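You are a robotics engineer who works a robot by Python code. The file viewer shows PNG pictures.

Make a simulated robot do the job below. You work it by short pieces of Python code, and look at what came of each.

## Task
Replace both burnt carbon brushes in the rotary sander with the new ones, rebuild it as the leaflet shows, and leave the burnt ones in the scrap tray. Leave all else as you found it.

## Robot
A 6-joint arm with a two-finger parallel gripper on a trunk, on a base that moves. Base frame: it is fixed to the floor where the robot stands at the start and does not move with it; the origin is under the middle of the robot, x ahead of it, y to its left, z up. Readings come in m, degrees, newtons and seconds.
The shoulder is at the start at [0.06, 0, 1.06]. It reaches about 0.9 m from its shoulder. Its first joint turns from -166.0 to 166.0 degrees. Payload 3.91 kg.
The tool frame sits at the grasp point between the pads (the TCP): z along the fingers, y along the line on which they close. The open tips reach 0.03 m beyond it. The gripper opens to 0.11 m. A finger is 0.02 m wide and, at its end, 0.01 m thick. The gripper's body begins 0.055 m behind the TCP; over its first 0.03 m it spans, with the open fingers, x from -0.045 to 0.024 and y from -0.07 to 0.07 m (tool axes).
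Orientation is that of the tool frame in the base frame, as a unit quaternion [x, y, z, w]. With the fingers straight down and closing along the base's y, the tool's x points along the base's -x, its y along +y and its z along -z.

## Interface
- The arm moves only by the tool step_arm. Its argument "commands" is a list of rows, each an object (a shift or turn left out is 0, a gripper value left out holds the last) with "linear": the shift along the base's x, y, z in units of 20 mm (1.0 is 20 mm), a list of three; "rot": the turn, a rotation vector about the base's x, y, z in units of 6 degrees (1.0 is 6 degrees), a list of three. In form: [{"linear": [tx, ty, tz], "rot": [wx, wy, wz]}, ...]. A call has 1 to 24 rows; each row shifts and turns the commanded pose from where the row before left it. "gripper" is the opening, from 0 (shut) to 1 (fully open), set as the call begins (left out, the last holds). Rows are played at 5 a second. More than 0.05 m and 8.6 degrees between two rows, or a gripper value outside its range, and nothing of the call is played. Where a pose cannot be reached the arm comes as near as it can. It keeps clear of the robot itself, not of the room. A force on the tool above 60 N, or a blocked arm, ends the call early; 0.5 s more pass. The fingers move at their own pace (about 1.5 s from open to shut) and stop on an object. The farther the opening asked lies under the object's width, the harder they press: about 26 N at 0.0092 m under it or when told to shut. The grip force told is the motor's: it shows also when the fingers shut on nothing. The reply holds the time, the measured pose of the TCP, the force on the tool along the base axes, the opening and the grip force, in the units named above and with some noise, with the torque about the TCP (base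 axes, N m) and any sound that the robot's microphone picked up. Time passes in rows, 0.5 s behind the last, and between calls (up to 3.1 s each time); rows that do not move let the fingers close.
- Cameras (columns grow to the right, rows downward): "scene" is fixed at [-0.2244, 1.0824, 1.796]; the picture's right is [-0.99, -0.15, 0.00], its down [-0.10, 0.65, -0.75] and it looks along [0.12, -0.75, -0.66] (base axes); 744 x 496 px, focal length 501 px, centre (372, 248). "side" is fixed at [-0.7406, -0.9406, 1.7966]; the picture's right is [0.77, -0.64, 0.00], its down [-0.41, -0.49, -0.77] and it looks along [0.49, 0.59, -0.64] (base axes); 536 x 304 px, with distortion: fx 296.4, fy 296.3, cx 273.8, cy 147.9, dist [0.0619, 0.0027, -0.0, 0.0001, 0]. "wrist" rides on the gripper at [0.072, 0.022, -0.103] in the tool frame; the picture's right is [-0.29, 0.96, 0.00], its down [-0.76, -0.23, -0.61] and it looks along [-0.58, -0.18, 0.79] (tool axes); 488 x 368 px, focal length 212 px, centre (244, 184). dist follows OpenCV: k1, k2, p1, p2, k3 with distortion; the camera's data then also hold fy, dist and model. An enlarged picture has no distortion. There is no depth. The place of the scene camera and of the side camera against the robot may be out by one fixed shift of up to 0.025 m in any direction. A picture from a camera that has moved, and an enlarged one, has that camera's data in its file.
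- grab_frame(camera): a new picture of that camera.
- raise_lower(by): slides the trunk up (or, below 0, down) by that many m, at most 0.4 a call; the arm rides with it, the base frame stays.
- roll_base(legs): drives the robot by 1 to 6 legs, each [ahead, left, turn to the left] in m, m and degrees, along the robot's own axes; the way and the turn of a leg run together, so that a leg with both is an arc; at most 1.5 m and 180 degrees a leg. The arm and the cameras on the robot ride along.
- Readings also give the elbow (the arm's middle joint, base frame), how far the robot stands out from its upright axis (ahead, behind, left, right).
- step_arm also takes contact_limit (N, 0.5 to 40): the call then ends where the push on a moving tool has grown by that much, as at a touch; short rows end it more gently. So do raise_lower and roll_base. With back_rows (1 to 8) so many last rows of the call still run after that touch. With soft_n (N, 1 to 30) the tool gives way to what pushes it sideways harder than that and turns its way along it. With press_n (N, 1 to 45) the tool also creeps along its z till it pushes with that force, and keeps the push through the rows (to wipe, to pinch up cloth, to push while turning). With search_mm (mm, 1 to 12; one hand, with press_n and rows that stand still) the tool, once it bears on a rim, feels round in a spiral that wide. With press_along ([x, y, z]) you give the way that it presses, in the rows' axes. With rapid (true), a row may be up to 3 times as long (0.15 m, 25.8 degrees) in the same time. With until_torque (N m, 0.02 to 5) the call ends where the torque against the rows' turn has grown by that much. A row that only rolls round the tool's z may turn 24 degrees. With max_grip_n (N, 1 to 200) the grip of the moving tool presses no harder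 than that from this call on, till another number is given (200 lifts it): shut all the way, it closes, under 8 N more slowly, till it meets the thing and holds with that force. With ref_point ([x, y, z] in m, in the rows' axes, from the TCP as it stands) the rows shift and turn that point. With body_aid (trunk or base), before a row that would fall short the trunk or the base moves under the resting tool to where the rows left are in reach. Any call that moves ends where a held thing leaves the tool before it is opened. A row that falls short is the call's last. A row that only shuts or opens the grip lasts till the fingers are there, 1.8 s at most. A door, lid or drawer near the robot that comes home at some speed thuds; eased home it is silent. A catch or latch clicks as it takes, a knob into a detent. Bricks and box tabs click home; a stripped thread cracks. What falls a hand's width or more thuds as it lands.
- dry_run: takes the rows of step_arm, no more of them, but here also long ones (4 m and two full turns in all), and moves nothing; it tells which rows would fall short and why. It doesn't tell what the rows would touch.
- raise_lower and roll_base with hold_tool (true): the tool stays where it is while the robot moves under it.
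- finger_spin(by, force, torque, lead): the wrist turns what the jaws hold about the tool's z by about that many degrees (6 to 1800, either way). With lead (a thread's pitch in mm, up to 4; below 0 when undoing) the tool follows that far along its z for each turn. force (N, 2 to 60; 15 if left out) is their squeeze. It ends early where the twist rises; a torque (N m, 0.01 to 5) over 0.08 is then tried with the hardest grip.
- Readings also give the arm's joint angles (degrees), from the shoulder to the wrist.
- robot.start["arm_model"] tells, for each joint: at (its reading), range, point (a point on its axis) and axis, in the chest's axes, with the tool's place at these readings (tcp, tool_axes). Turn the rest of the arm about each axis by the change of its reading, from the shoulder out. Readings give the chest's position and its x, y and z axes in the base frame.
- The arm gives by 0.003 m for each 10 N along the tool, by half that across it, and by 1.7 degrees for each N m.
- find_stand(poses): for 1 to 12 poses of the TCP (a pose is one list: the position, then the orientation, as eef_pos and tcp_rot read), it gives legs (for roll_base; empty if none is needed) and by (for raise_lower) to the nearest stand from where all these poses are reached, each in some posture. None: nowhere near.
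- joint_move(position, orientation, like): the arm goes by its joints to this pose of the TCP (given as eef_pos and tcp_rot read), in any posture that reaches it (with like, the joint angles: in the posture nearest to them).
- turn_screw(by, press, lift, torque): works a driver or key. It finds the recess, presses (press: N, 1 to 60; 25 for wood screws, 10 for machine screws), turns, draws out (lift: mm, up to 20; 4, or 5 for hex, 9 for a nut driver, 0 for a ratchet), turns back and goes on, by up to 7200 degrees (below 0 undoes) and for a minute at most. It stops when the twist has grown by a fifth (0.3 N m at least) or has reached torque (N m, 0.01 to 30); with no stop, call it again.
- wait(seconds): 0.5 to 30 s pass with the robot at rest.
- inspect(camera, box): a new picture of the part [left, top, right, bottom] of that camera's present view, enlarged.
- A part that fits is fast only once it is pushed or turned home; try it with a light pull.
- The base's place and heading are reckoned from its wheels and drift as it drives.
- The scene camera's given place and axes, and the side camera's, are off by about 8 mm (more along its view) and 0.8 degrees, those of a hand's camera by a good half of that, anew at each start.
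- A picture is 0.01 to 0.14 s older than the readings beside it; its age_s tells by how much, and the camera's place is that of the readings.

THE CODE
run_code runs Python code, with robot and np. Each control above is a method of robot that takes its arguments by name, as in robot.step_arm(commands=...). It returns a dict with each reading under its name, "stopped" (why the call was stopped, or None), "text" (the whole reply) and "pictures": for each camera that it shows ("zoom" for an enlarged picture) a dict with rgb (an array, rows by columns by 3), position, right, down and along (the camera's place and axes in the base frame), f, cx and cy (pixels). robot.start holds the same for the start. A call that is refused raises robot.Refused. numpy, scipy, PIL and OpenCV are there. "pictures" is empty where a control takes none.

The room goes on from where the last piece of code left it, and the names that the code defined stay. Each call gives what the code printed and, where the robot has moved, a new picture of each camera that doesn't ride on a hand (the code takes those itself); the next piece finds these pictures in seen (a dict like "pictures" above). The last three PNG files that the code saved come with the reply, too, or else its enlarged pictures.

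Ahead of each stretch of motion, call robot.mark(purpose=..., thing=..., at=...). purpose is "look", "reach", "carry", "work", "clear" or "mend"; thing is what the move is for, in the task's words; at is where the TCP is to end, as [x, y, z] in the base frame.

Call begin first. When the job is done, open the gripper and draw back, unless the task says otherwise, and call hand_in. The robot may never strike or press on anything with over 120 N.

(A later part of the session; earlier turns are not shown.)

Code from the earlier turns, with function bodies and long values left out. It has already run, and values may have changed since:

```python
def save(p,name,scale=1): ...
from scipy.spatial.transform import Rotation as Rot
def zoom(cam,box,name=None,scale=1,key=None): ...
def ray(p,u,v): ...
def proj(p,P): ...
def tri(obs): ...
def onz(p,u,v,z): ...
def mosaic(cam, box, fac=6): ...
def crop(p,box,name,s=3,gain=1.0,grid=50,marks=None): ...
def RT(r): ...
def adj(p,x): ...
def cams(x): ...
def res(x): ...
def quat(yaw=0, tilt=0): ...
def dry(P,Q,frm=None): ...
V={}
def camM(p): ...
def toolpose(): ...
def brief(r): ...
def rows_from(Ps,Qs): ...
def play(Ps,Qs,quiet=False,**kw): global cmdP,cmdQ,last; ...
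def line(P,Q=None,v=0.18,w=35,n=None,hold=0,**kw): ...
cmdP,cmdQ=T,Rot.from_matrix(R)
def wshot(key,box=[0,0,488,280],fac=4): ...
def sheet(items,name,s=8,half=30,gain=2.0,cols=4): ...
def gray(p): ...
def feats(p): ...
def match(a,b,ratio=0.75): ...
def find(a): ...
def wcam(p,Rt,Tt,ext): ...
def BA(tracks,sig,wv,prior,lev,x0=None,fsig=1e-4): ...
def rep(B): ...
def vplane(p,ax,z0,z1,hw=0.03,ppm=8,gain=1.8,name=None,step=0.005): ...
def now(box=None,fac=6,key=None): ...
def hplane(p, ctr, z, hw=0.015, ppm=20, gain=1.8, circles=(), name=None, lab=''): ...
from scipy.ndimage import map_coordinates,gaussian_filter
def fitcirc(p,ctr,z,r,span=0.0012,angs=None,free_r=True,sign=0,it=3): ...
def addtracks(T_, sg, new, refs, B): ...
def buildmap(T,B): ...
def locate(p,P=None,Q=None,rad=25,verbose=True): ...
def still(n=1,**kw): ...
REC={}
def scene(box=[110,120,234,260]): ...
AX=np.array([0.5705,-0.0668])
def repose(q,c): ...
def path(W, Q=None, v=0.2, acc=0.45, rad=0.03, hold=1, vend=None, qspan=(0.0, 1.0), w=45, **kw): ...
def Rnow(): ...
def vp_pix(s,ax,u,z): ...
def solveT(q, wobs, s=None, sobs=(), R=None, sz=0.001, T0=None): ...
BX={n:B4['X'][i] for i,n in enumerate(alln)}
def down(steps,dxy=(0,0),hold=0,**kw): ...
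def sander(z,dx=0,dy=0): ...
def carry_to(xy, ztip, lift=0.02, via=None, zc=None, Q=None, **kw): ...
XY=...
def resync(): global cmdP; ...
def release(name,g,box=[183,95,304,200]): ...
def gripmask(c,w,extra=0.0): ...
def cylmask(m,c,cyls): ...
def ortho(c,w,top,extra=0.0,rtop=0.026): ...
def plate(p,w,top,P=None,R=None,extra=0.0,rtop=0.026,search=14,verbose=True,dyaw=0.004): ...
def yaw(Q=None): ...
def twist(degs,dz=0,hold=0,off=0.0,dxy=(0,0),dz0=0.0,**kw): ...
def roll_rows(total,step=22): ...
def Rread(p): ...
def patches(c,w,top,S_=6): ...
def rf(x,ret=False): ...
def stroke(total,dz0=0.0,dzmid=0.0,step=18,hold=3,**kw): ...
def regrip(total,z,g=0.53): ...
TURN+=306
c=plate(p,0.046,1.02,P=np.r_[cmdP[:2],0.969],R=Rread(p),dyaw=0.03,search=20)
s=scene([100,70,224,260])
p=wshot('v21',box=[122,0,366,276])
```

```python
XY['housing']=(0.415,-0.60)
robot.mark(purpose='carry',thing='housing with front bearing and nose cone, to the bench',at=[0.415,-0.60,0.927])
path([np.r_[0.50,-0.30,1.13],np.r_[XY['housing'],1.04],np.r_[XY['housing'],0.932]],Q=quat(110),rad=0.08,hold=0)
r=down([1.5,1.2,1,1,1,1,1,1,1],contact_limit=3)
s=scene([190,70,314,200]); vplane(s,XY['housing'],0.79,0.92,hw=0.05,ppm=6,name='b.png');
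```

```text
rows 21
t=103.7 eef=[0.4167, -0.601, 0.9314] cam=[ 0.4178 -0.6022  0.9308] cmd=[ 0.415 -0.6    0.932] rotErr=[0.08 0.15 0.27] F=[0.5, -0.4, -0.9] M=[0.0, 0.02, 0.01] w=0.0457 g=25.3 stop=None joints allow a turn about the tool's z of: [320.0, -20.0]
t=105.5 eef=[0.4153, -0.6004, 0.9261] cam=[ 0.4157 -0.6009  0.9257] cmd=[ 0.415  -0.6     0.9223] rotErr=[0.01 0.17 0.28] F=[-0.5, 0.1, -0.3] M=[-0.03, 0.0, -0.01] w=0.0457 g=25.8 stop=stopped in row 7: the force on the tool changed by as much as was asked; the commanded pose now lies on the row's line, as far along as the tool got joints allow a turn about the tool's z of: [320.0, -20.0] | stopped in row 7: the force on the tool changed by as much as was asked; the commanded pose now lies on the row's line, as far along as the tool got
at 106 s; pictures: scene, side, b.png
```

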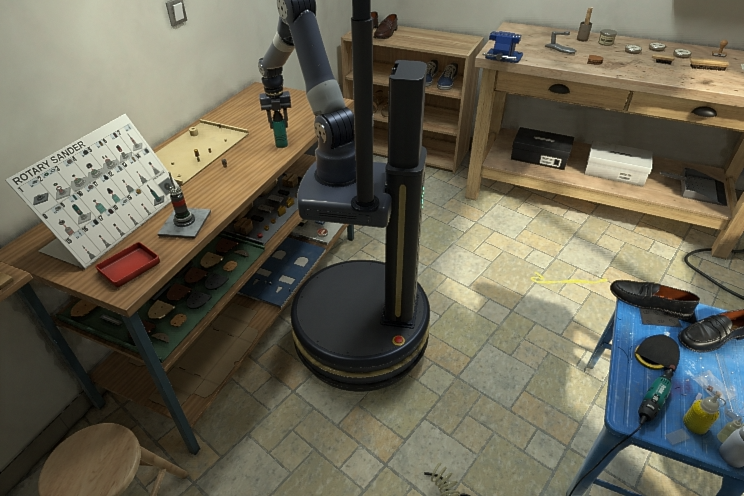

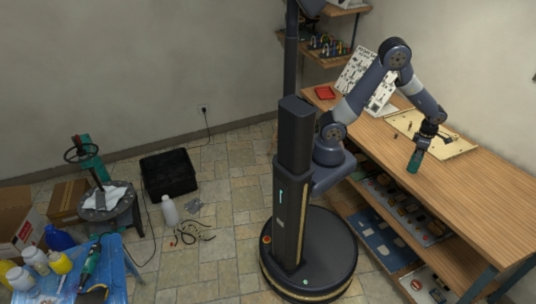

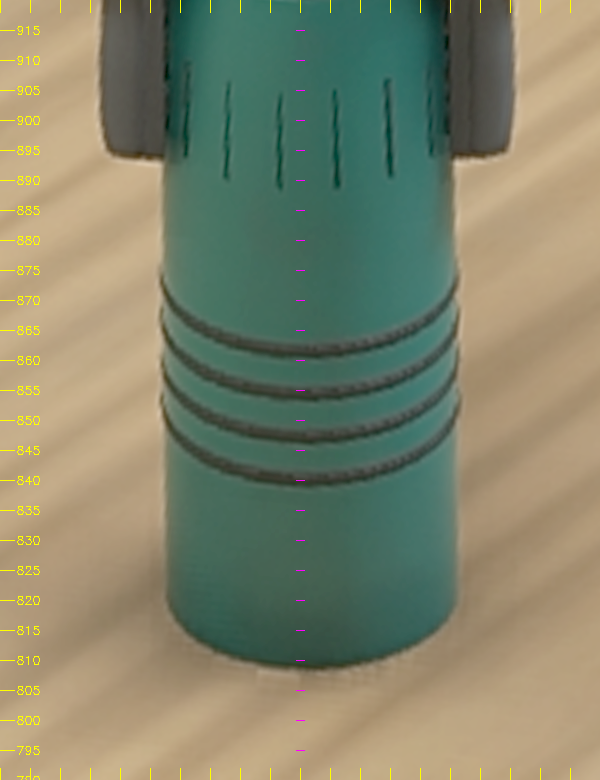

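```python
resync()
release('housing',0.56,box=[163,60,324,255])
QR=quat(-24,25); AXC=np.array([0.5705,-0.0677])
GR=np.r_[AXC,0.9965]-QR.apply([0,0,0.018])
robot.mark(purpose='reach',thing='rotor with fan',at=[float(v) for v in GR])
Ps,Qs=path([cmdP+[0,0,0.14],GR+[0,0,0.075],GR],Q=QR,rad=0.045,qspan=(0.1,0.88),plan=True); print(len(Ps))
play(Ps[:4],Qs[:4],quiet=True) if False else None
r=play(Ps+[Ps[-1]],Qs+[Qs[-1]])
p=wshot('v22'); save(p,'b.png',0.8); c=locate(p)
c2=plate(p,0.06,1.02,R=Rread(p),dyaw=0.03,search=20)
s=scene([100,70,224,260]); vplane(s,AX,0.90,1.08,hw=0.05,ppm=5,gain=2.2,name='c.png');
```

```text
resync z [ 0.415  -0.6     0.9255]
t=106.1 eef=[0.4159, -0.6011, 0.9268] cam=[ 0.4156 -0.6     0.926 ] cmd=[ 0.415  -0.6     0.9255] rotErr=[ 0.15  0.26 -0.34] F=[0.3, 0.0, 0.0] M=[0.02, -0.03, 0.0] w=0.0615 g=0.0 stop=None mean force: [0.13, -0.2, -0.44] | joints allow a turn about the tool's z of: [320.0, -20.0]
30
t=113.8 eef=[0.5657, -0.0649, 1.0134] cam=[ 0.5653 -0.0646  1.0129] cmd=[ 0.5636 -0.0646  1.0128] rotErr=[-0.1   0.22 -0.14] F=[0.6, 0.2, -0.1] M=[0.01, 0.02, 0.01] w=0.0615 g=0.0 stop=None joints allow a turn about the tool's z of: [90.0, -250.0]
located [ 564.94  -64.49 1011.91] dev mm [ 1.39  0.12 -0.9 ] deg [-0.11  0.15 -0.02] inl 70 / 127 sd [0.17 0.09 0.22]
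plate: T [ 566.    -64.19 1011.27] dev [ 2.45  0.41 -1.54] deg [ 0.   -0.02 -1.29] n 75 rms 0.21 sd [0.2  0.18 0.09]
at 114 s; pictures: scene, side, a.png, b.png, c.png
```

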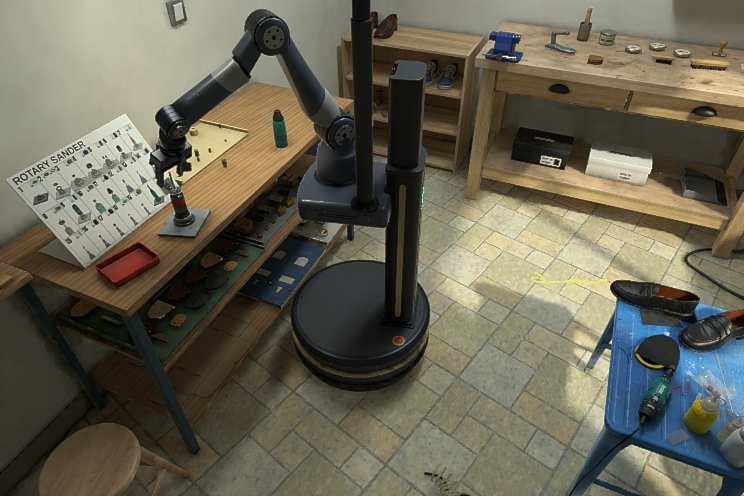

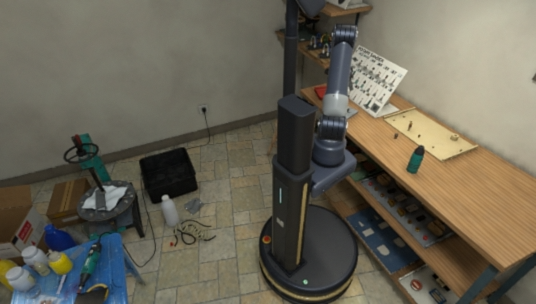

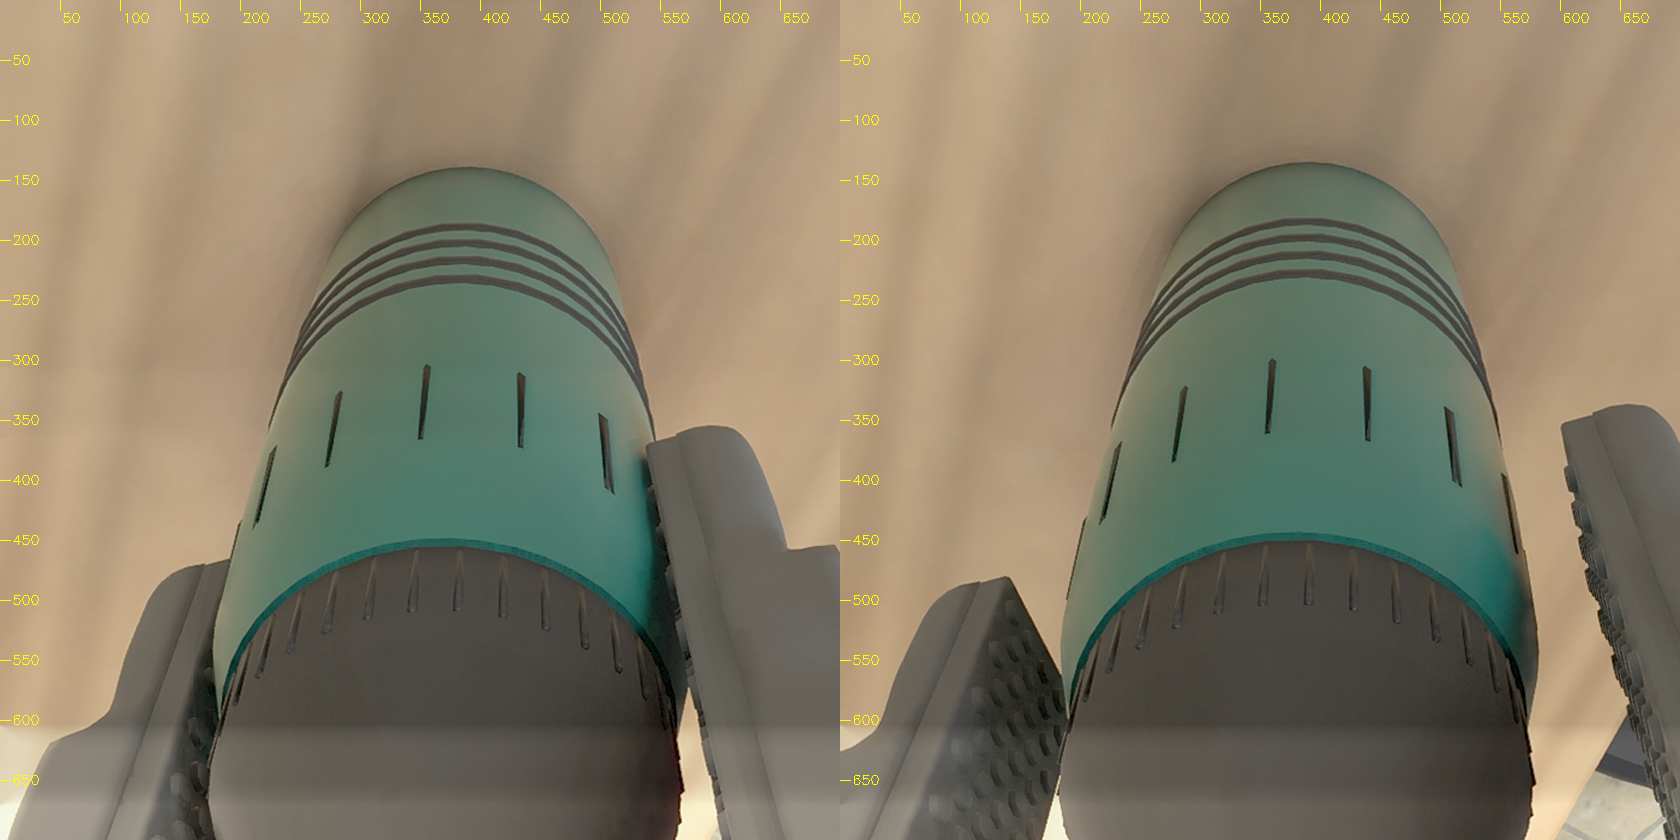

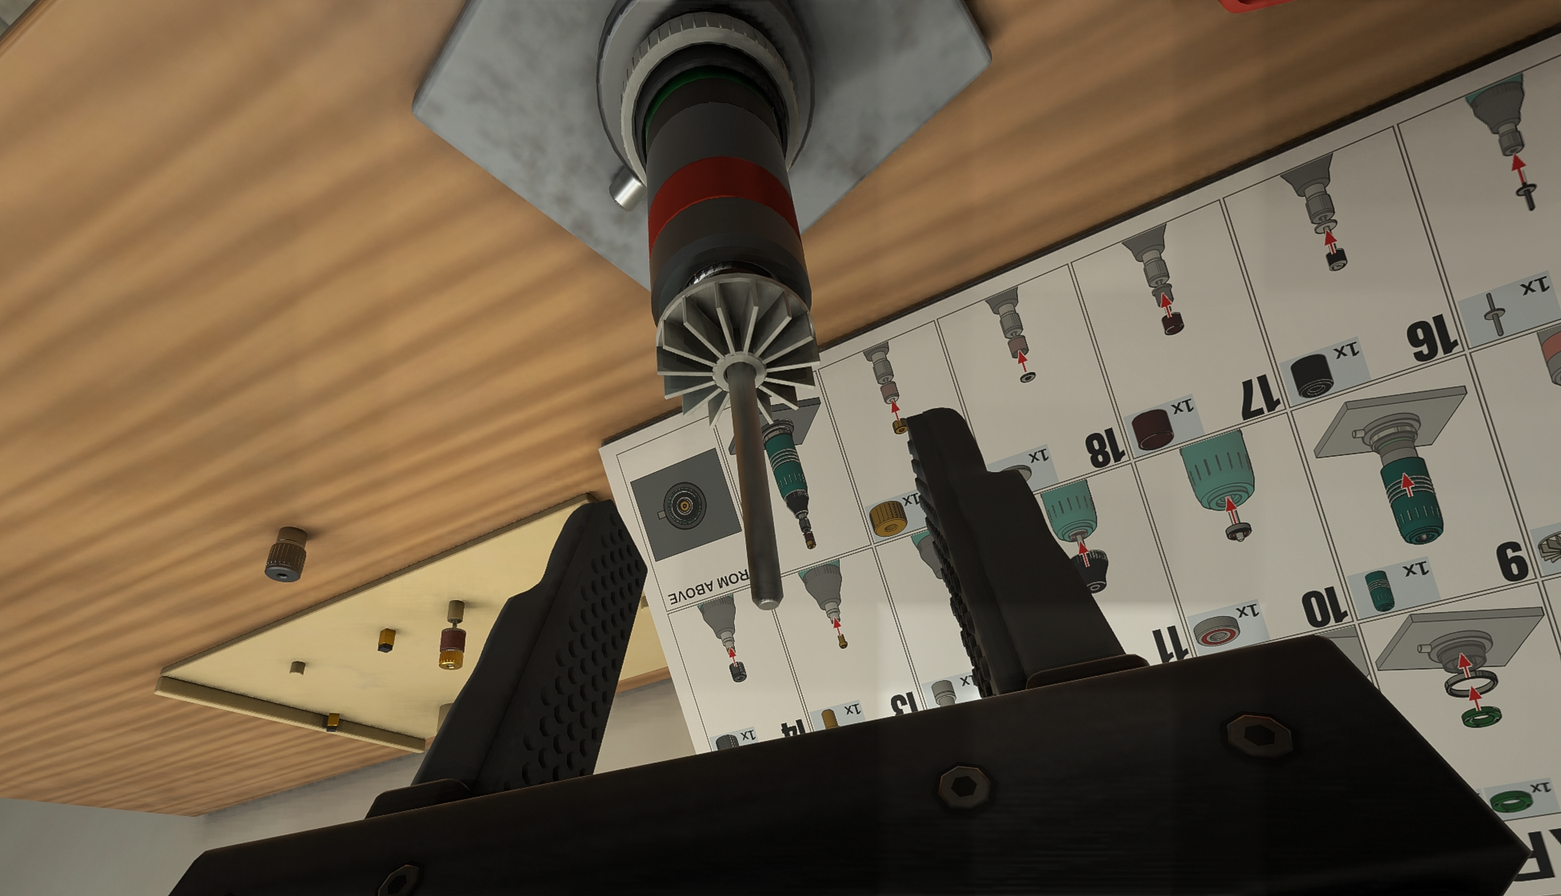

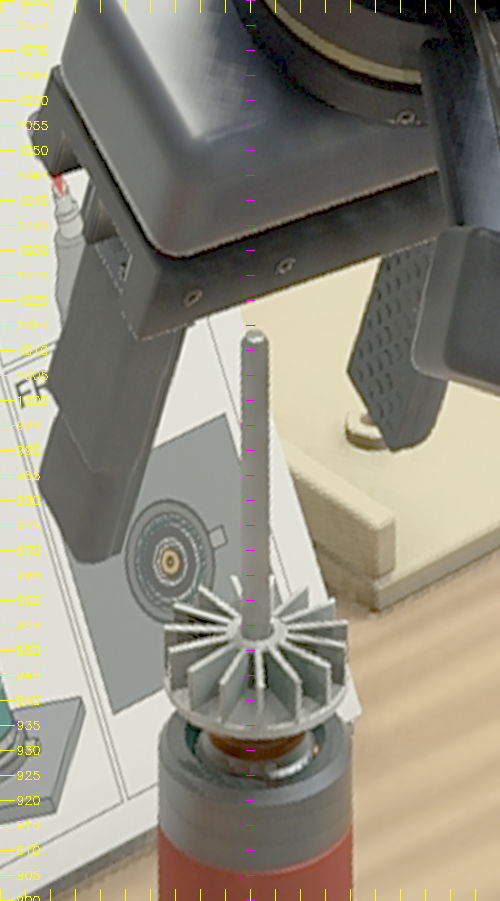

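```python
q=repose(now([203,95,284,215]),c); crop(q,[120,40,330,640],'a.png',2.5,1.8)
def shaft_line(p,ax,zs,r=0.003):
    # centre offsets (mm, along the picture's horizontal) and widths of a vertical rod seen from p
    d=np.r_[np.array(ax)-p['position'][:2],0]; d/=np.linalg.norm(d); e=np.cross(d,[0,0,1]); g=gaussian_filter(p['rgb'].astype(float),(0.6,0.6,0)); out=[]
    ts=np.linspace(-r-0.003,r+0.003,241)
    for z in zs:
        Pz=np.array([np.r_[ax,z+dz]+ts[:,None]*e for dz in (-.001,-.0005,0,.0005,.001)]); uv=proj(p,Pz)-0.5
        S=np.stack([map_coordinates(g[...,ch],[uv[...,1],uv[...,0]],order=1) for ch in range(3)],-1).mean(0); G=np.linalg.norm(np.gradient(S,axis=0),axis=1)
        k=int(round(2*r/(ts[1]-ts[0]))); best=None
        for kk in range(k-10,k+11):
            sc_=np.sqrt(G[:-kk]*G[kk:]); i=sc_.argmax()
            if best is None or sc_[i]>best[0]: best=(sc_[i],i,kk)
        out.append(((ts[best[1]]+ts[best[1]+best[2]])/2*1000,best[2]*(ts[1]-ts[0])*1000))
    return np.array(out),e
zs=[0.965,0.975,0.985,0.995,1.005]
ow,ew=shaft_line(q,AX,zs); os_,es=shaft_line(s,AX,zs); print(ow.T,os_.T,ew,es)
for i,z in enumerate(zs):
    d=np.linalg.solve(np.array([ew[:2],es[:2]]),[ow[i,0],os_[i,0]])/1000; X=np.r_[AX+d,z]; print(X*1000,c['Rt'].T@(X-c['Tt'])*1000)
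X,e=tri([(c,958.8,755),(s,*vp_pix(s,AX,0.001,1.0125))]); print('top',X,e,c['Rt'].T@(X-c['Tt'])*1000)
```

```text
[[0.875 0.975 1.025 1.    0.95 ]
 [6.35  5.95  5.95  6.    6.   ]] [[0.825 1.1   1.125 1.    1.025]
 [6.45  5.7   5.65  5.8   5.85 ]] [-0.5981 -0.8014  0.    ] [-0.8225 -0.5688  0.    ]
[569.9874 -67.5093 965.    ] [14.4577 -0.5748 45.013 ]
[569.4748 -67.2515 975.    ] [10.767  -0.5758 35.7013]
[569.5012 -67.3335 985.    ] [ 6.5044 -0.6679 26.6553]
[569.7706 -67.5035 995.    ] [ 2.0078 -0.7413 17.7179]
[ 569.6187  -67.3276 1005.    ] [-2.012  -0.6704  8.5588]
top [ 0.5701 -0.068   1.0124] [0.2, 0.2] [-5.7389 -1.1053  2.1793]
at 114 s; pictures: a.png
```

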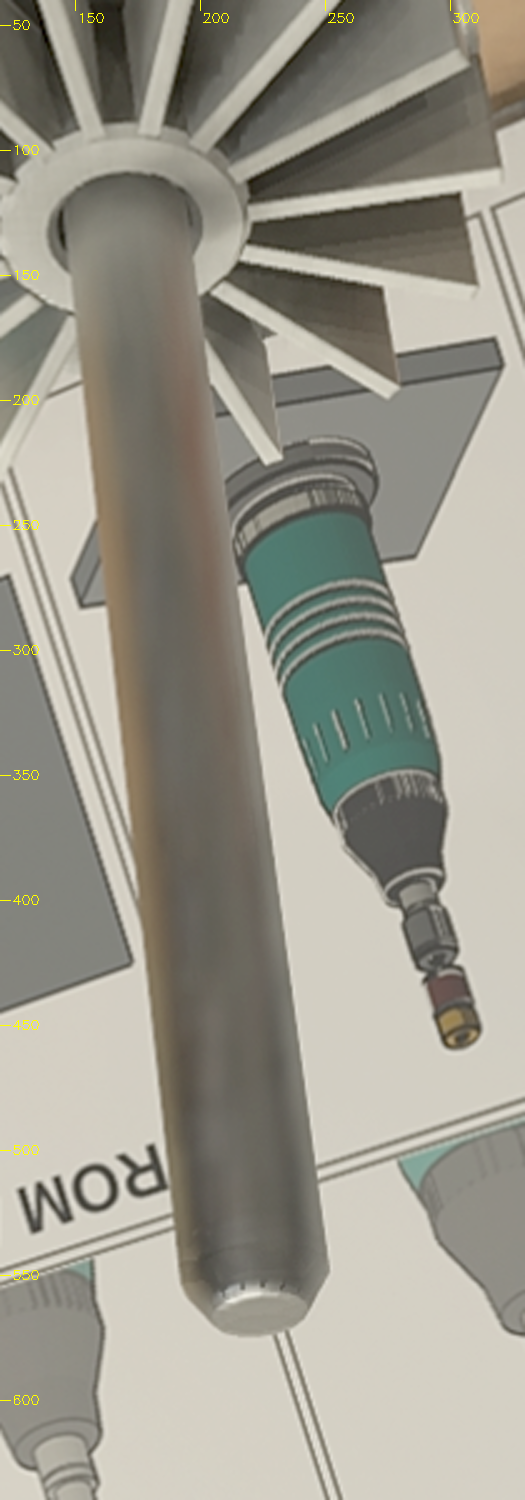

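```python
line(cmdP+cmdQ.apply([0,-0.0008,0]),n=1,hold=5,gripper=0.0)
p=wshot('v23',box=[122,0,488,276]); c=locate(p); c2=plate(p,0.006,1.02,R=Rread(p),dyaw=0.03,search=20)
q=repose(now([170,20,291,215],4),c)
REC['rotor']=dict(cmd=cmdP.copy(),Q=cmdQ,T=c['Tt'].copy(),R=c['Rt'].copy(),Tp=c2['Tt'].copy(),img=q)
robot.mark(purpose='work',thing='rotor with fan (draw out of the stator)',at=[float(v) for v in cmdP+[0,0,0.095]])
r=down([-1,-2,-3,-4,-3,-2],hold=3,contact_limit=12)
s=scene([100,70,224,260]); vplane(s,AX,0.83,1.05,hw=0.05,ppm=5,gain=2.2,name='c.png');
```

```text
t=116.0 eef=[0.5655, -0.0645, 1.0137] cam=[ 0.5647 -0.0647  1.0134] cmd=[ 0.5632 -0.0653  1.0128] rotErr=[-0.23  0.3  -0.13] F=[0.2, -0.1, 0.4] M=[-0.01, -0.01, -0.02] w=0.0055 g=25.8 stop=None mean force: [-0.09, 0.04, -0.07] | joints allow a turn about the tool's z of: [90.0, -250.0]
located [ 564.02  -64.45 1011.9 ] dev mm [ 0.79  0.89 -0.92] deg [-0.26  0.07 -0.02] inl 71 / 125 sd [0.21 0.19 0.27]
plate: T [ 565.44  -64.27 1011.74] dev [ 2.22  1.06 -1.07] deg [ 0.01 -0.02 -1.29] n 79 rms 0.27 sd [0.2  0.19 0.09]
t=118.0 eef=[0.5643, -0.0661, 1.0294] cam=[ 0.5646 -0.0679  1.0282] cmd=[ 0.5632 -0.0653  1.0278] rotErr=[-0.35  0.27 -0.08] F=[0.5, 0.2, -1.8] M=[0.04, 0.03, 0.04] w=0.0055 g=26.3 stop=None mean force: [0.35, -0.18, -1.62] | joints allow a turn about the tool's z of: [90.0, -240.0]
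at 118 s; pictures: scene, side, c.png
```

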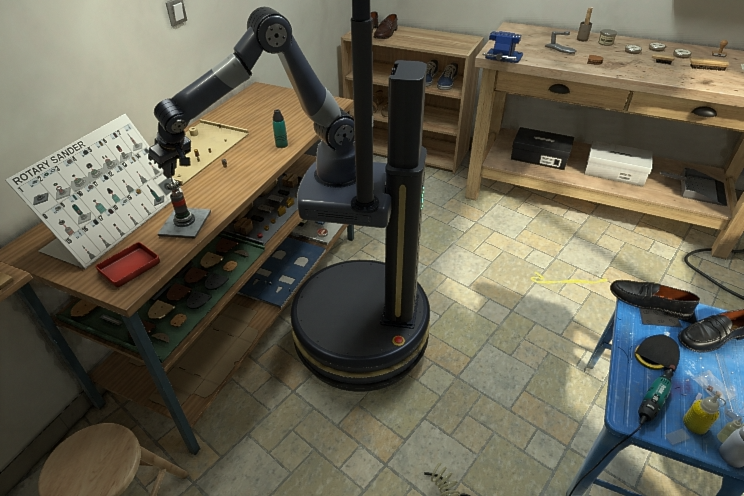

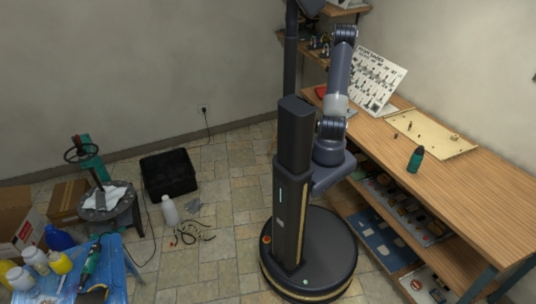

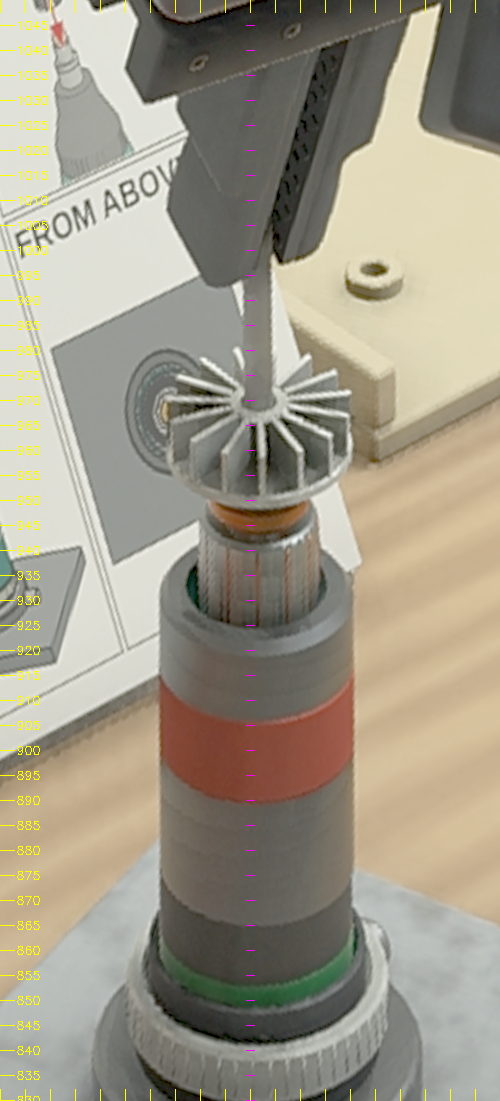

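```python
line(cmdP+[0,0,0.082],v=0.07,hold=1)
p=wshot('v24',box=[122,0,488,276]); c=locate(p)
s=scene([100,70,224,260]); vplane(s,AX,0.90,1.08,hw=0.03,ppm=8,gain=2.2,name='c.png');
q=repose(now([170,0,291,215],5),c); crop(q,[0,0,600,700],'a.png',2,2)
REC['rotor_up']=dict(cmd=cmdP.copy(),Q=cmdQ,T=c['Tt'].copy(),R=c['Rt'].copy(),img=q,s=s)
```

```text
t=120.2 eef=[0.5651, -0.065, 1.1126] cam=[ 0.564  -0.0652  1.111 ] cmd=[ 0.5632 -0.0653  1.1098] rotErr=[-0.28  0.32 -0.12] F=[-0.5, 0.1, -1.7] M=[0.0, -0.01, 0.01] w=0.0055 g=26.0 stop=None joints allow a turn about the tool's z of: [100.0, -240.0]
located [ 563.83  -64.56 1111.09] dev mm [0.6  0.78 1.28] deg [-0.27  0.26 -0.03] inl 87 / 126 sd [0.31 0.17 0.24]
at 120 s; pictures: scene, side, c.png, a.png
```

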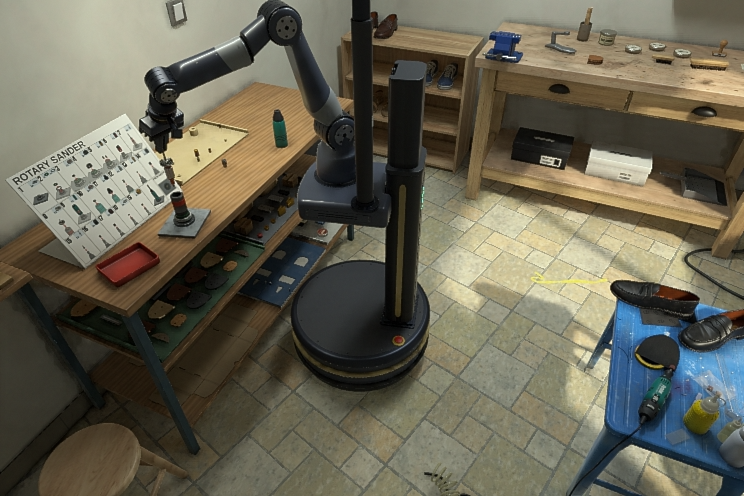

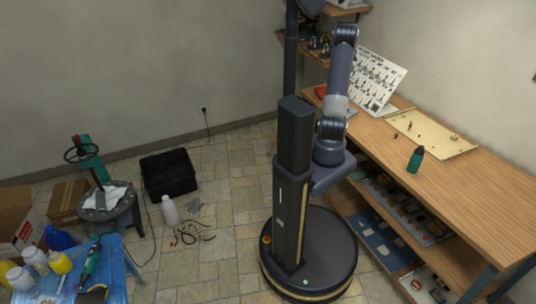

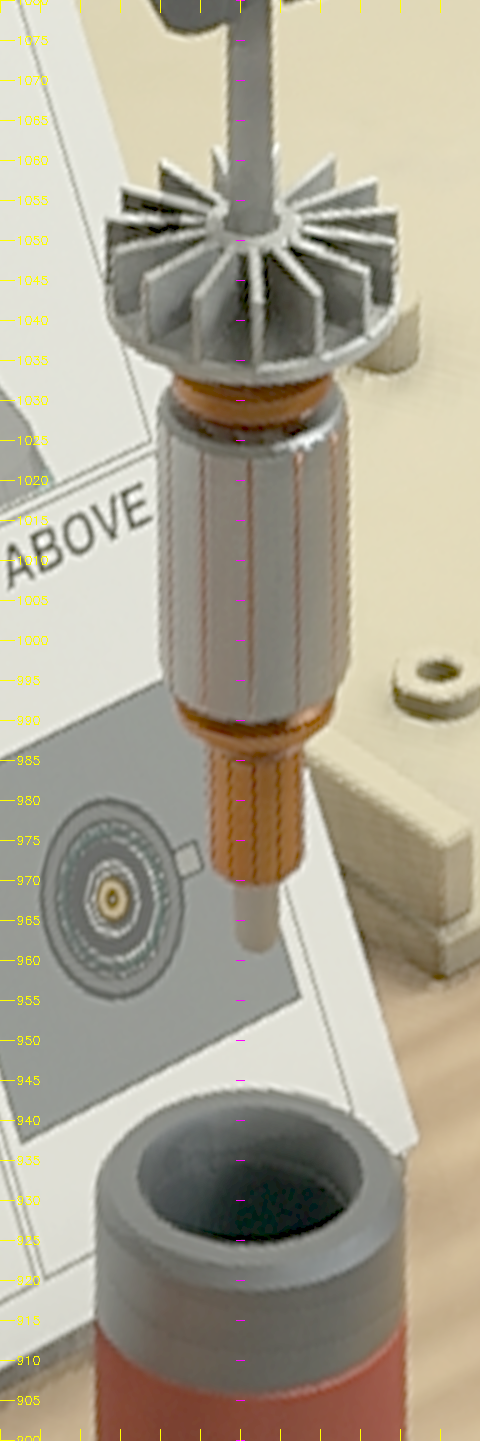

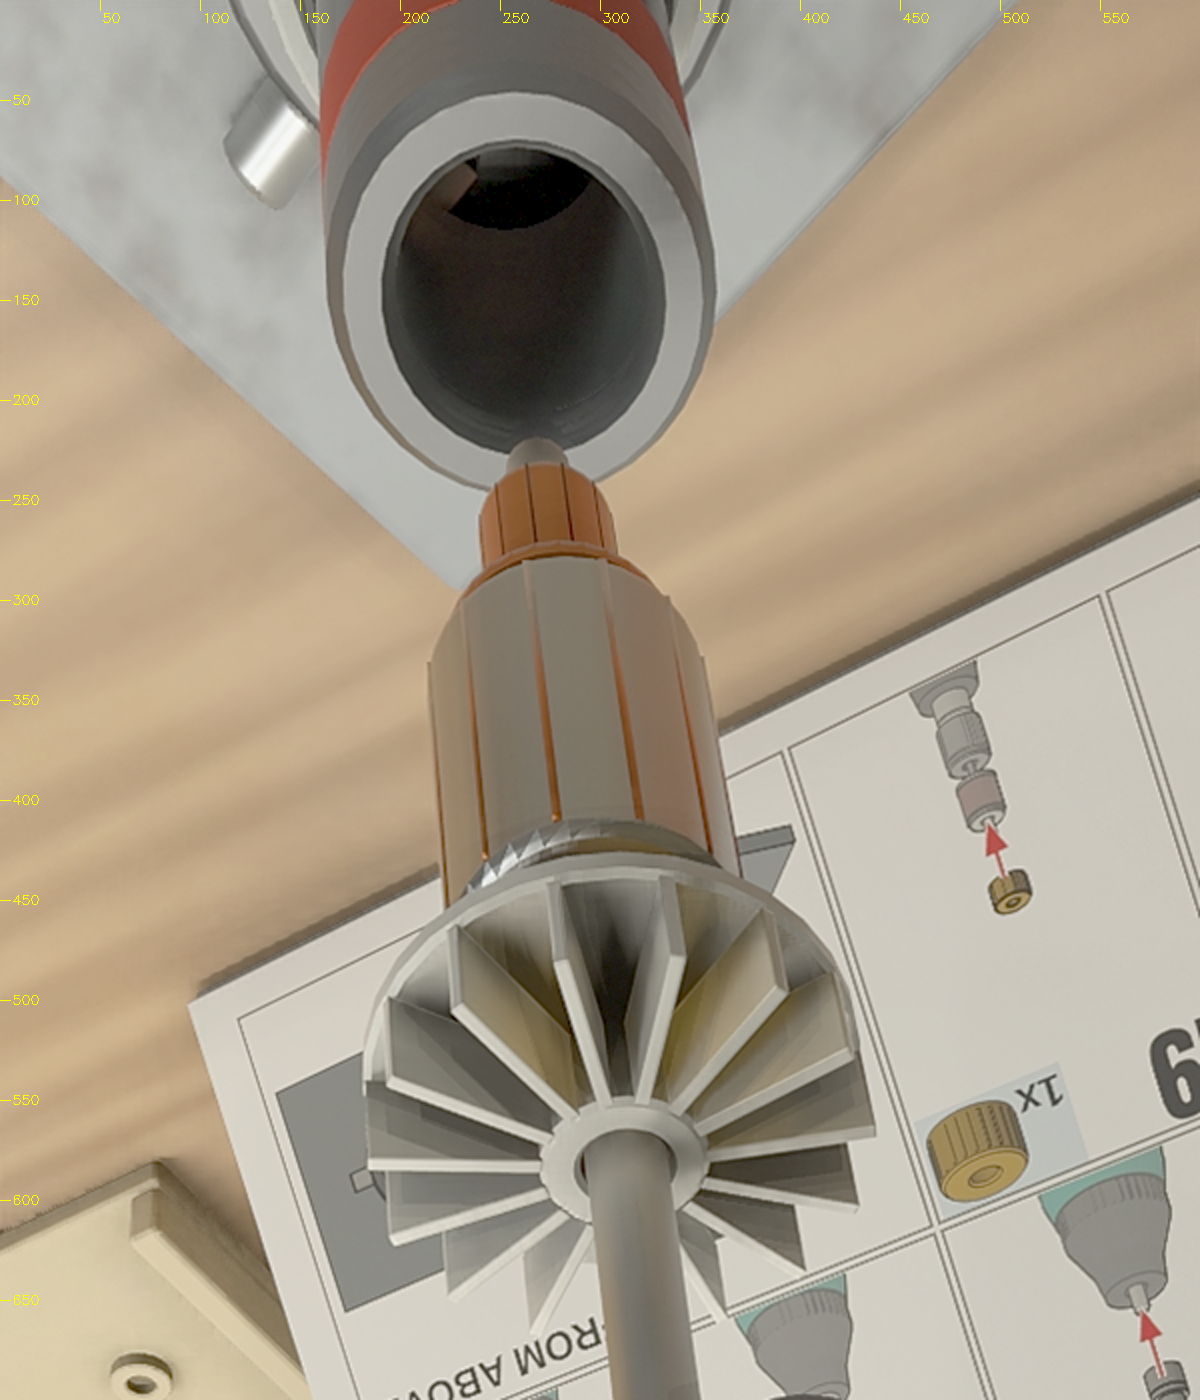

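```python
ow,ew=shaft_line(q,AX+[-0.0015,-0.001],[0.978,0.982],r=0.006); print(ow)
X,e=tri([(q,268.5,231),(s,*vp_pix(s,AX,0.0021,0.9620))]); RTIP=c['Rt'].T@(X-c['Tt']); print('tip',X,e,RTIP)
BIG=BX['big'].copy(); devb=np.array([0.0028,-0.0045,-0.0015])
Pb=BIG+[0,0,0.011]-cmdQ.apply(RTIP)-devb; print(Pb)
robot.mark(purpose='carry',thing='rotor with fan, to the large socket on the mat',at=[float(v) for v in Pb-[0,0,0.037]])
Ps,Qs=path([[0.60,-0.25,1.108],Pb+[0,0,0.06],Pb],rad=0.06,v=0.18,plan=True); print(robot.dry_run(commands=rows_from(Ps,Qs)[:24])['text'],len(Ps))
r=play(Ps+[Ps[-1]]*2,Qs+[Qs[-1]]*2)
p=wshot('v25'); save(p,'a.png',0.8)
q=now([170,0,291,120],6); crop(q,[100,150,600,650],'b.png',2,1.5)
s=scene([140,70,264,170]); vplane(s,BIG[:2],0.82,0.92,hw=0.025,ppm=10,gain=1.5,name='c.png');
```

```text
[[ 0.   12.3 ]
 [-3.15 11.25]]
tip [ 0.5688 -0.068   0.962 ] [0.1, 0.1] [ 0.0573 -0.0002  0.1378]
[ 0.7793 -0.6156  1.0135]
every row is in reach 22
t=125.8 eef=[0.7795, -0.6168, 1.0134] cam=[ 0.7789 -0.6184  1.0132] cmd=[ 0.7793 -0.6156  1.0135] rotErr=[-0.08 -0.   -0.05] F=[-0.3, -0.4, -1.6] M=[0.01, -0.01, 0.0] w=0.0055 g=25.7 stop=None mean force: [0.13, 0.04, -1.79] | joints allow a turn about the tool's z of: [170.0, -170.0]
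at 126 s; pictures: scene, side, a.png, b.png, c.png
```

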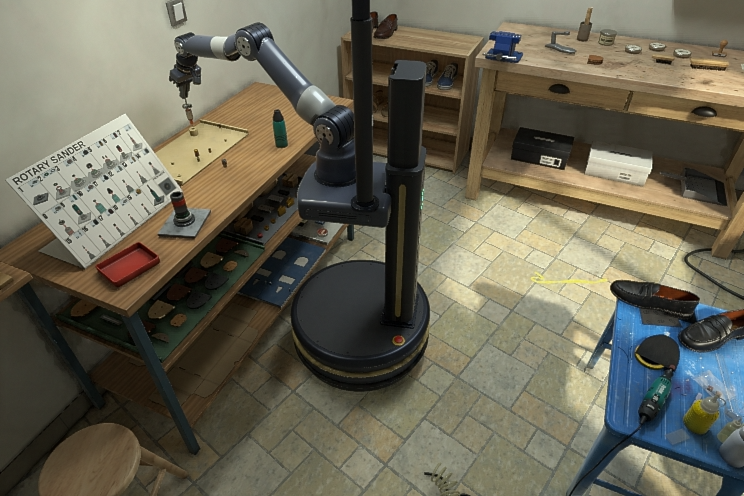

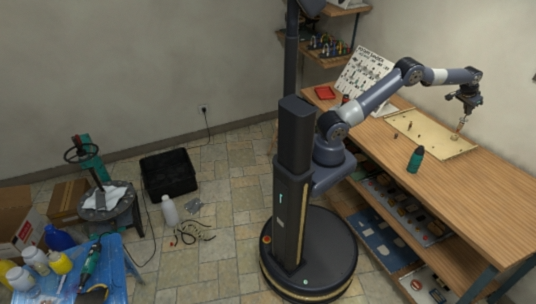

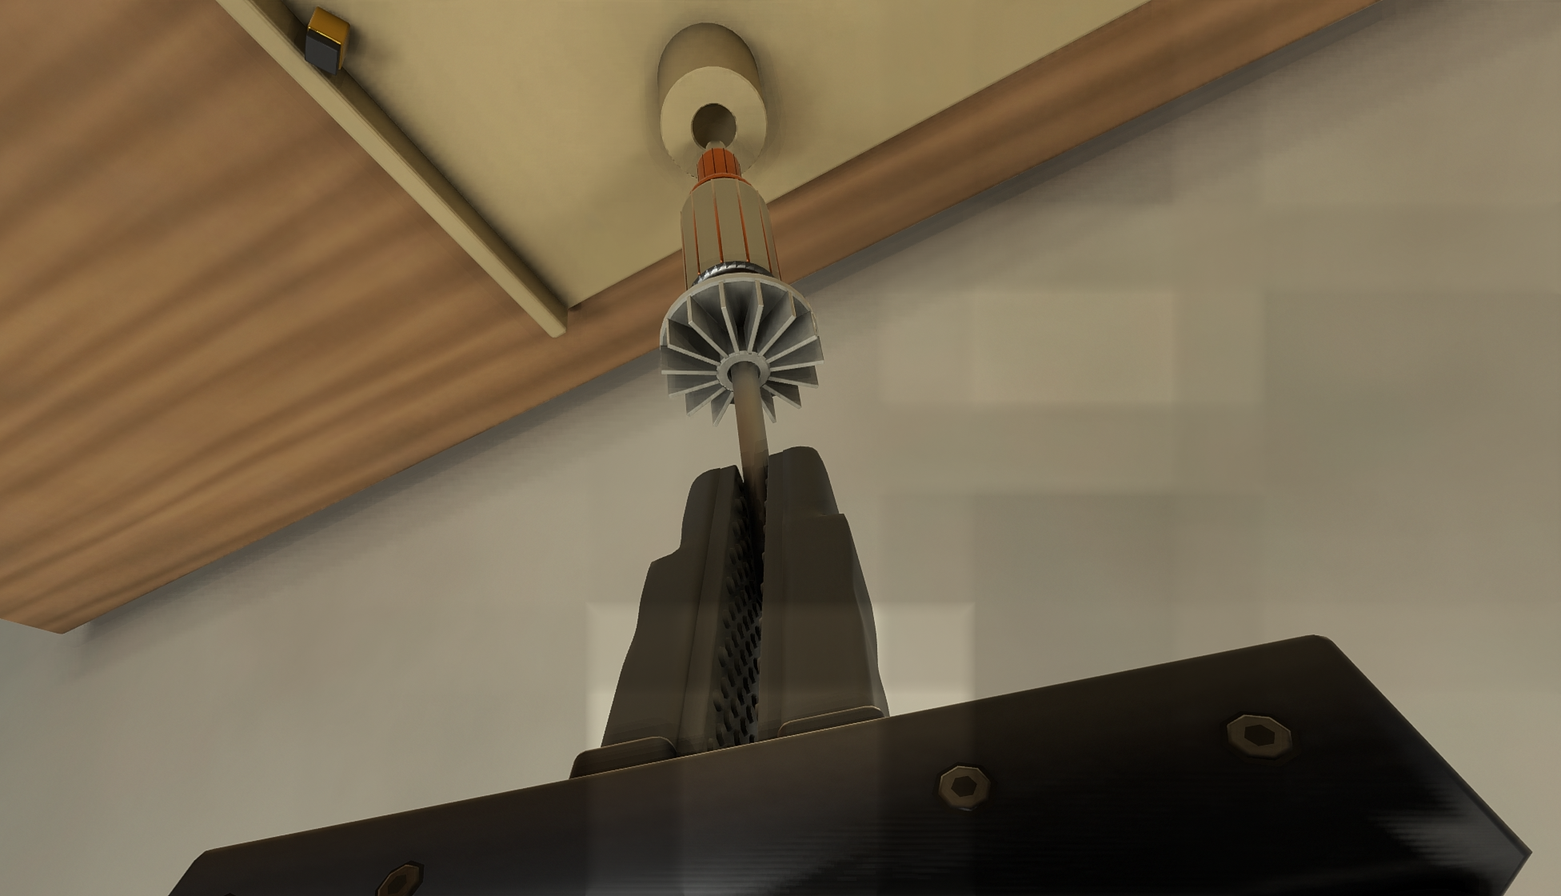

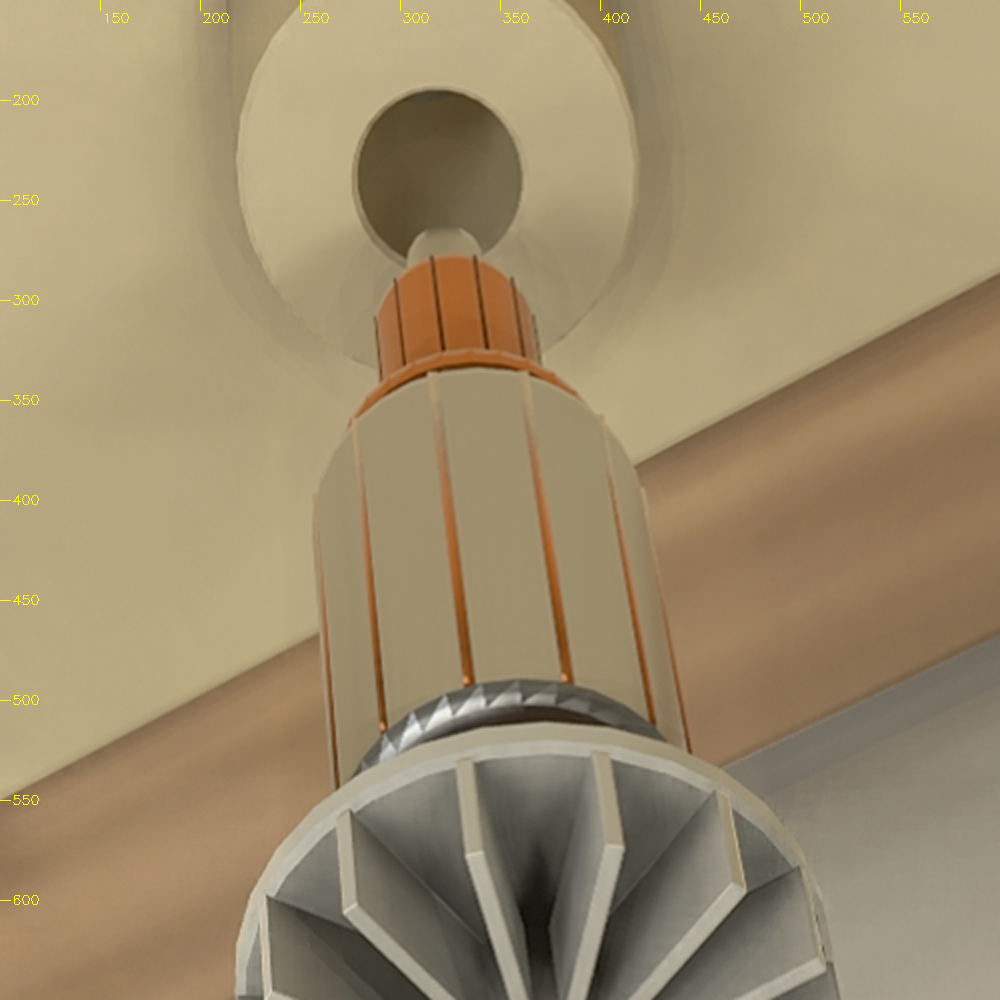

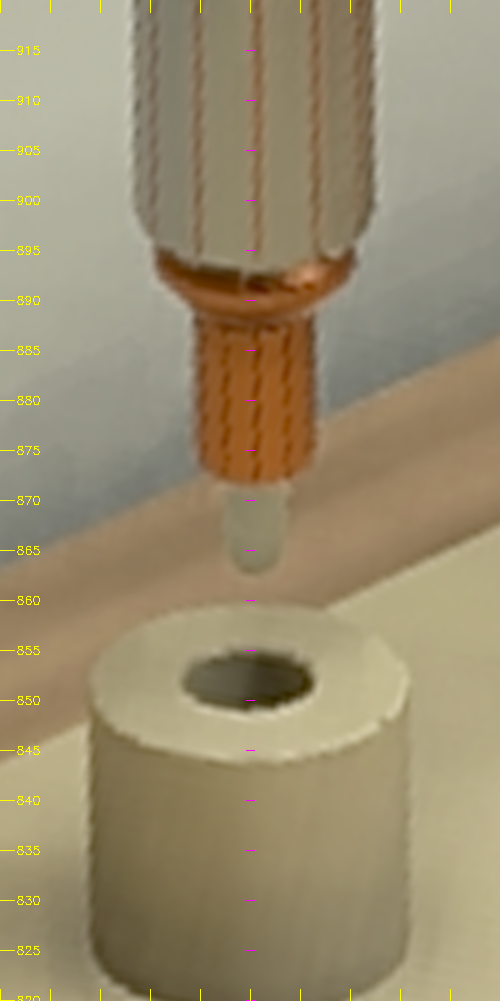

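```python
f,e=fitcirc(q,onz(q,319.5,239,BIG[2])[:2],BIG[2],0.0066,span=0.0006); print(f,e)
uvh=proj(q,[f[0],f[1],BIG[2]])
c=solveT(q,[(BIG,uvh)],s,[(RTIP,vp_pix(s,BIG[:2],0.0005,0.8636))],R=Rread(V['v25']),sz=0.002)
print(proj(c,c['Tt']+c['Rt']@RTIP))
d=c['Tt']+c['Rt']@RTIP-BIG; print('tip-hole',d*1000, 'axis',c['Rt']@REC['rotor']['R'].T@[0,0,1])
```

```text
[ 0.7862 -0.6186  0.0066] 0.024797509978032463
T [ 781.18 -619.93 1013.  ] dev [ 1.88 -4.37 -0.47] res [ 0.6 -1.5 -0.2 -0.1  0.  -0.  -0.4 -0.1  0.9 -0.1]
[321.8112 276.993 ]
tip-hole [-0.9866  0.2242 12.0287] axis [-0.0008 -0.0052  1.    ]
at 126 s; pictures: none, as the robot has not moved
```

```python
r=down([3,5,5,4,3,2,2,3,4,3,1.5,1.2,1,1,0.8,0.8],dxy=(0.001,-0.0002),contact_limit=3.5)
q=now([170,0,291,120],6); crop(q,[100,150,600,650],'b.png',1.5,1.5)
s=scene([140,70,264,170]); vplane(s,BIG[:2],0.82,0.92,hw=0.025,ppm=8,gain=1.5,name='c.png');
```

```text
t=129.6 eef=[0.7798, -0.6169, 0.9751] cam=[ 0.7812 -0.6175  0.9752] cmd=[ 0.7803 -0.6158  0.9732] rotErr=[-0.    0.06 -0.06] F=[-0.1, 0.5, -0.4] M=[-0.03, 0.05, 0.04] w=0.0052 g=26.0 stop=stopped in row 16: the force on the tool changed by as much as was asked; the commanded pose now lies on the row's line, as far along as the tool got joints allow a turn about the tool's z of: [170.0, -170.0] | stopped in row 16: the force on the tool changed by as much as was asked; the commanded pose now lies on the row's line, as far along as the tool got
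at 130 s; pictures: scene, side, b.png, c.png
```

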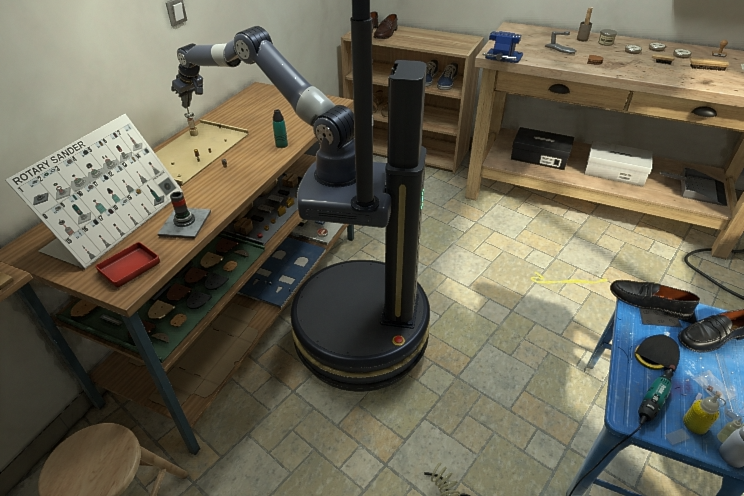

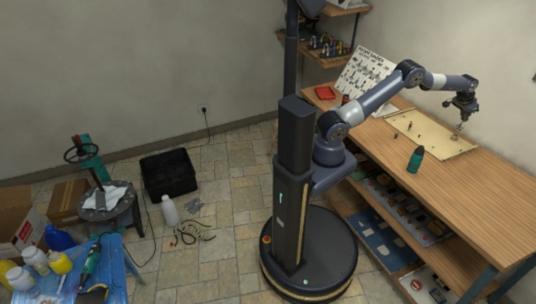

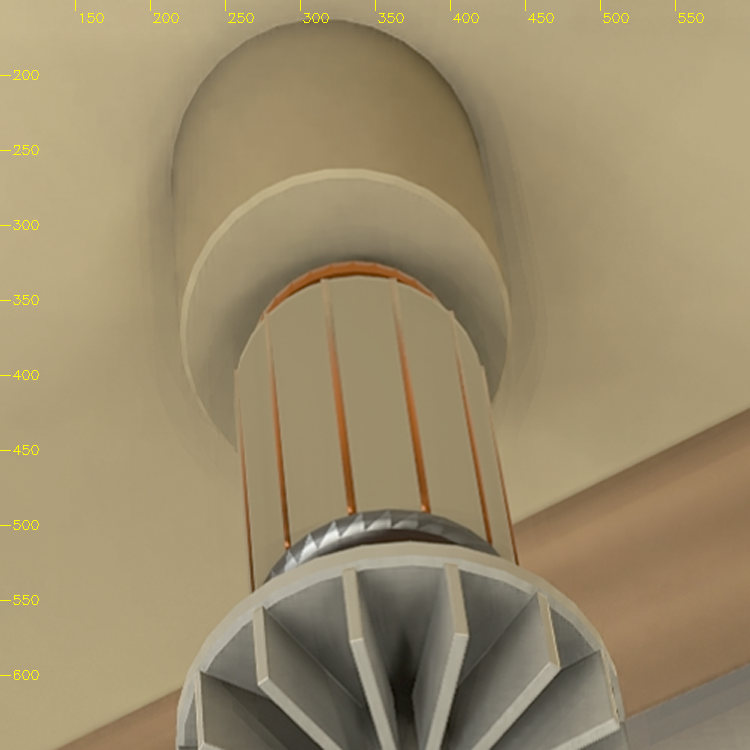

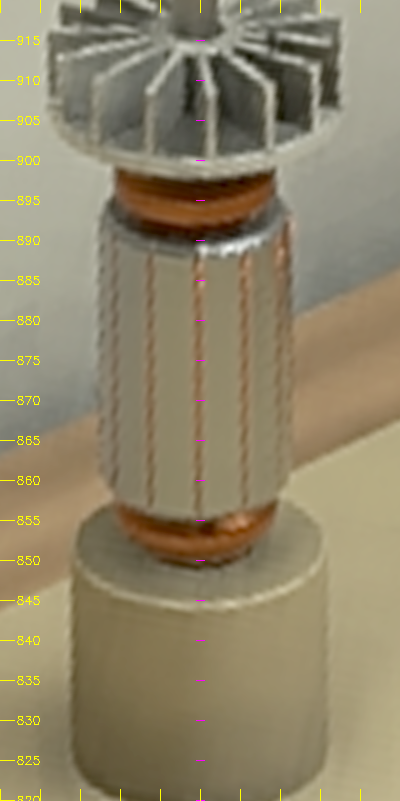

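```python
resync()
release('rotor',0.48,box=[170,20,291,215])
AXC=np.array([0.5694,-0.0675])
G=np.r_[AXC,0.937]
robot.mark(purpose='reach',thing='stator',at=[float(v) for v in G])
path([cmdP+[-0.025,0.011,0.065],[0.60,-0.22,1.04],G+[0,0,0.075],G],Q=quat(0),rad=0.045,qspan=(0.1,0.8),hold=1)
p=wshot('v26'); save(p,'b.png',0.8)
c2=plate(p,0.053,0.935,R=Rread(p),dyaw=0.03,search=20,rtop=0.022)
f,e=fitcirc(c2,AX,0.9315,0.0142,span=0.001); print(f*1000,e,(f[:2]-c2['Tt'][:2])*1000)
s=scene([140,70,264,170]); vplane(s,BIG[:2],0.82,1.0,hw=0.025,ppm=6,gain=1.5,name='c.png');
```

```text
resync z [ 0.7803 -0.6158  0.9747]
t=130.5 eef=[0.7813, -0.6156, 0.9756] cam=[ 0.7816 -0.6188  0.976 ] cmd=[ 0.7803 -0.6158  0.9747] rotErr=[ 0.    0.29 -0.03] F=[0.1, 0.1, 0.6] M=[-0.01, -0.03, 0.0] w=0.0525 g=0.1 stop=None mean force: [0.04, 0.12, 0.22] | joints allow a turn about the tool's z of: [170.0, -170.0]
rows 24
t=136.1 eef=[0.5695, -0.0689, 0.9377] cam=[ 0.5701 -0.0695  0.9364] cmd=[ 0.5694 -0.0675  0.937 ] rotErr=[0.05 0.21 0.08] F=[0.5, 0.6, 0.4] M=[-0.01, 0.0, 0.02] w=0.0525 g=0.1 stop=None joints allow a turn about the tool's z of: [140.0, -200.0]
plate: T [569.83 -67.97 933.76] dev [ 0.43 -0.47 -3.24] deg [-0.04 -0.01 -1.21] n 138 rms 0.28 sd [0.1  0.1  0.06]
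[571.0021 -68.053   14.1958] 0.0357791879239369 [ 1.1725 -0.0845]
at 136 s; pictures: scene, side, a.png, b.png, c.png
```

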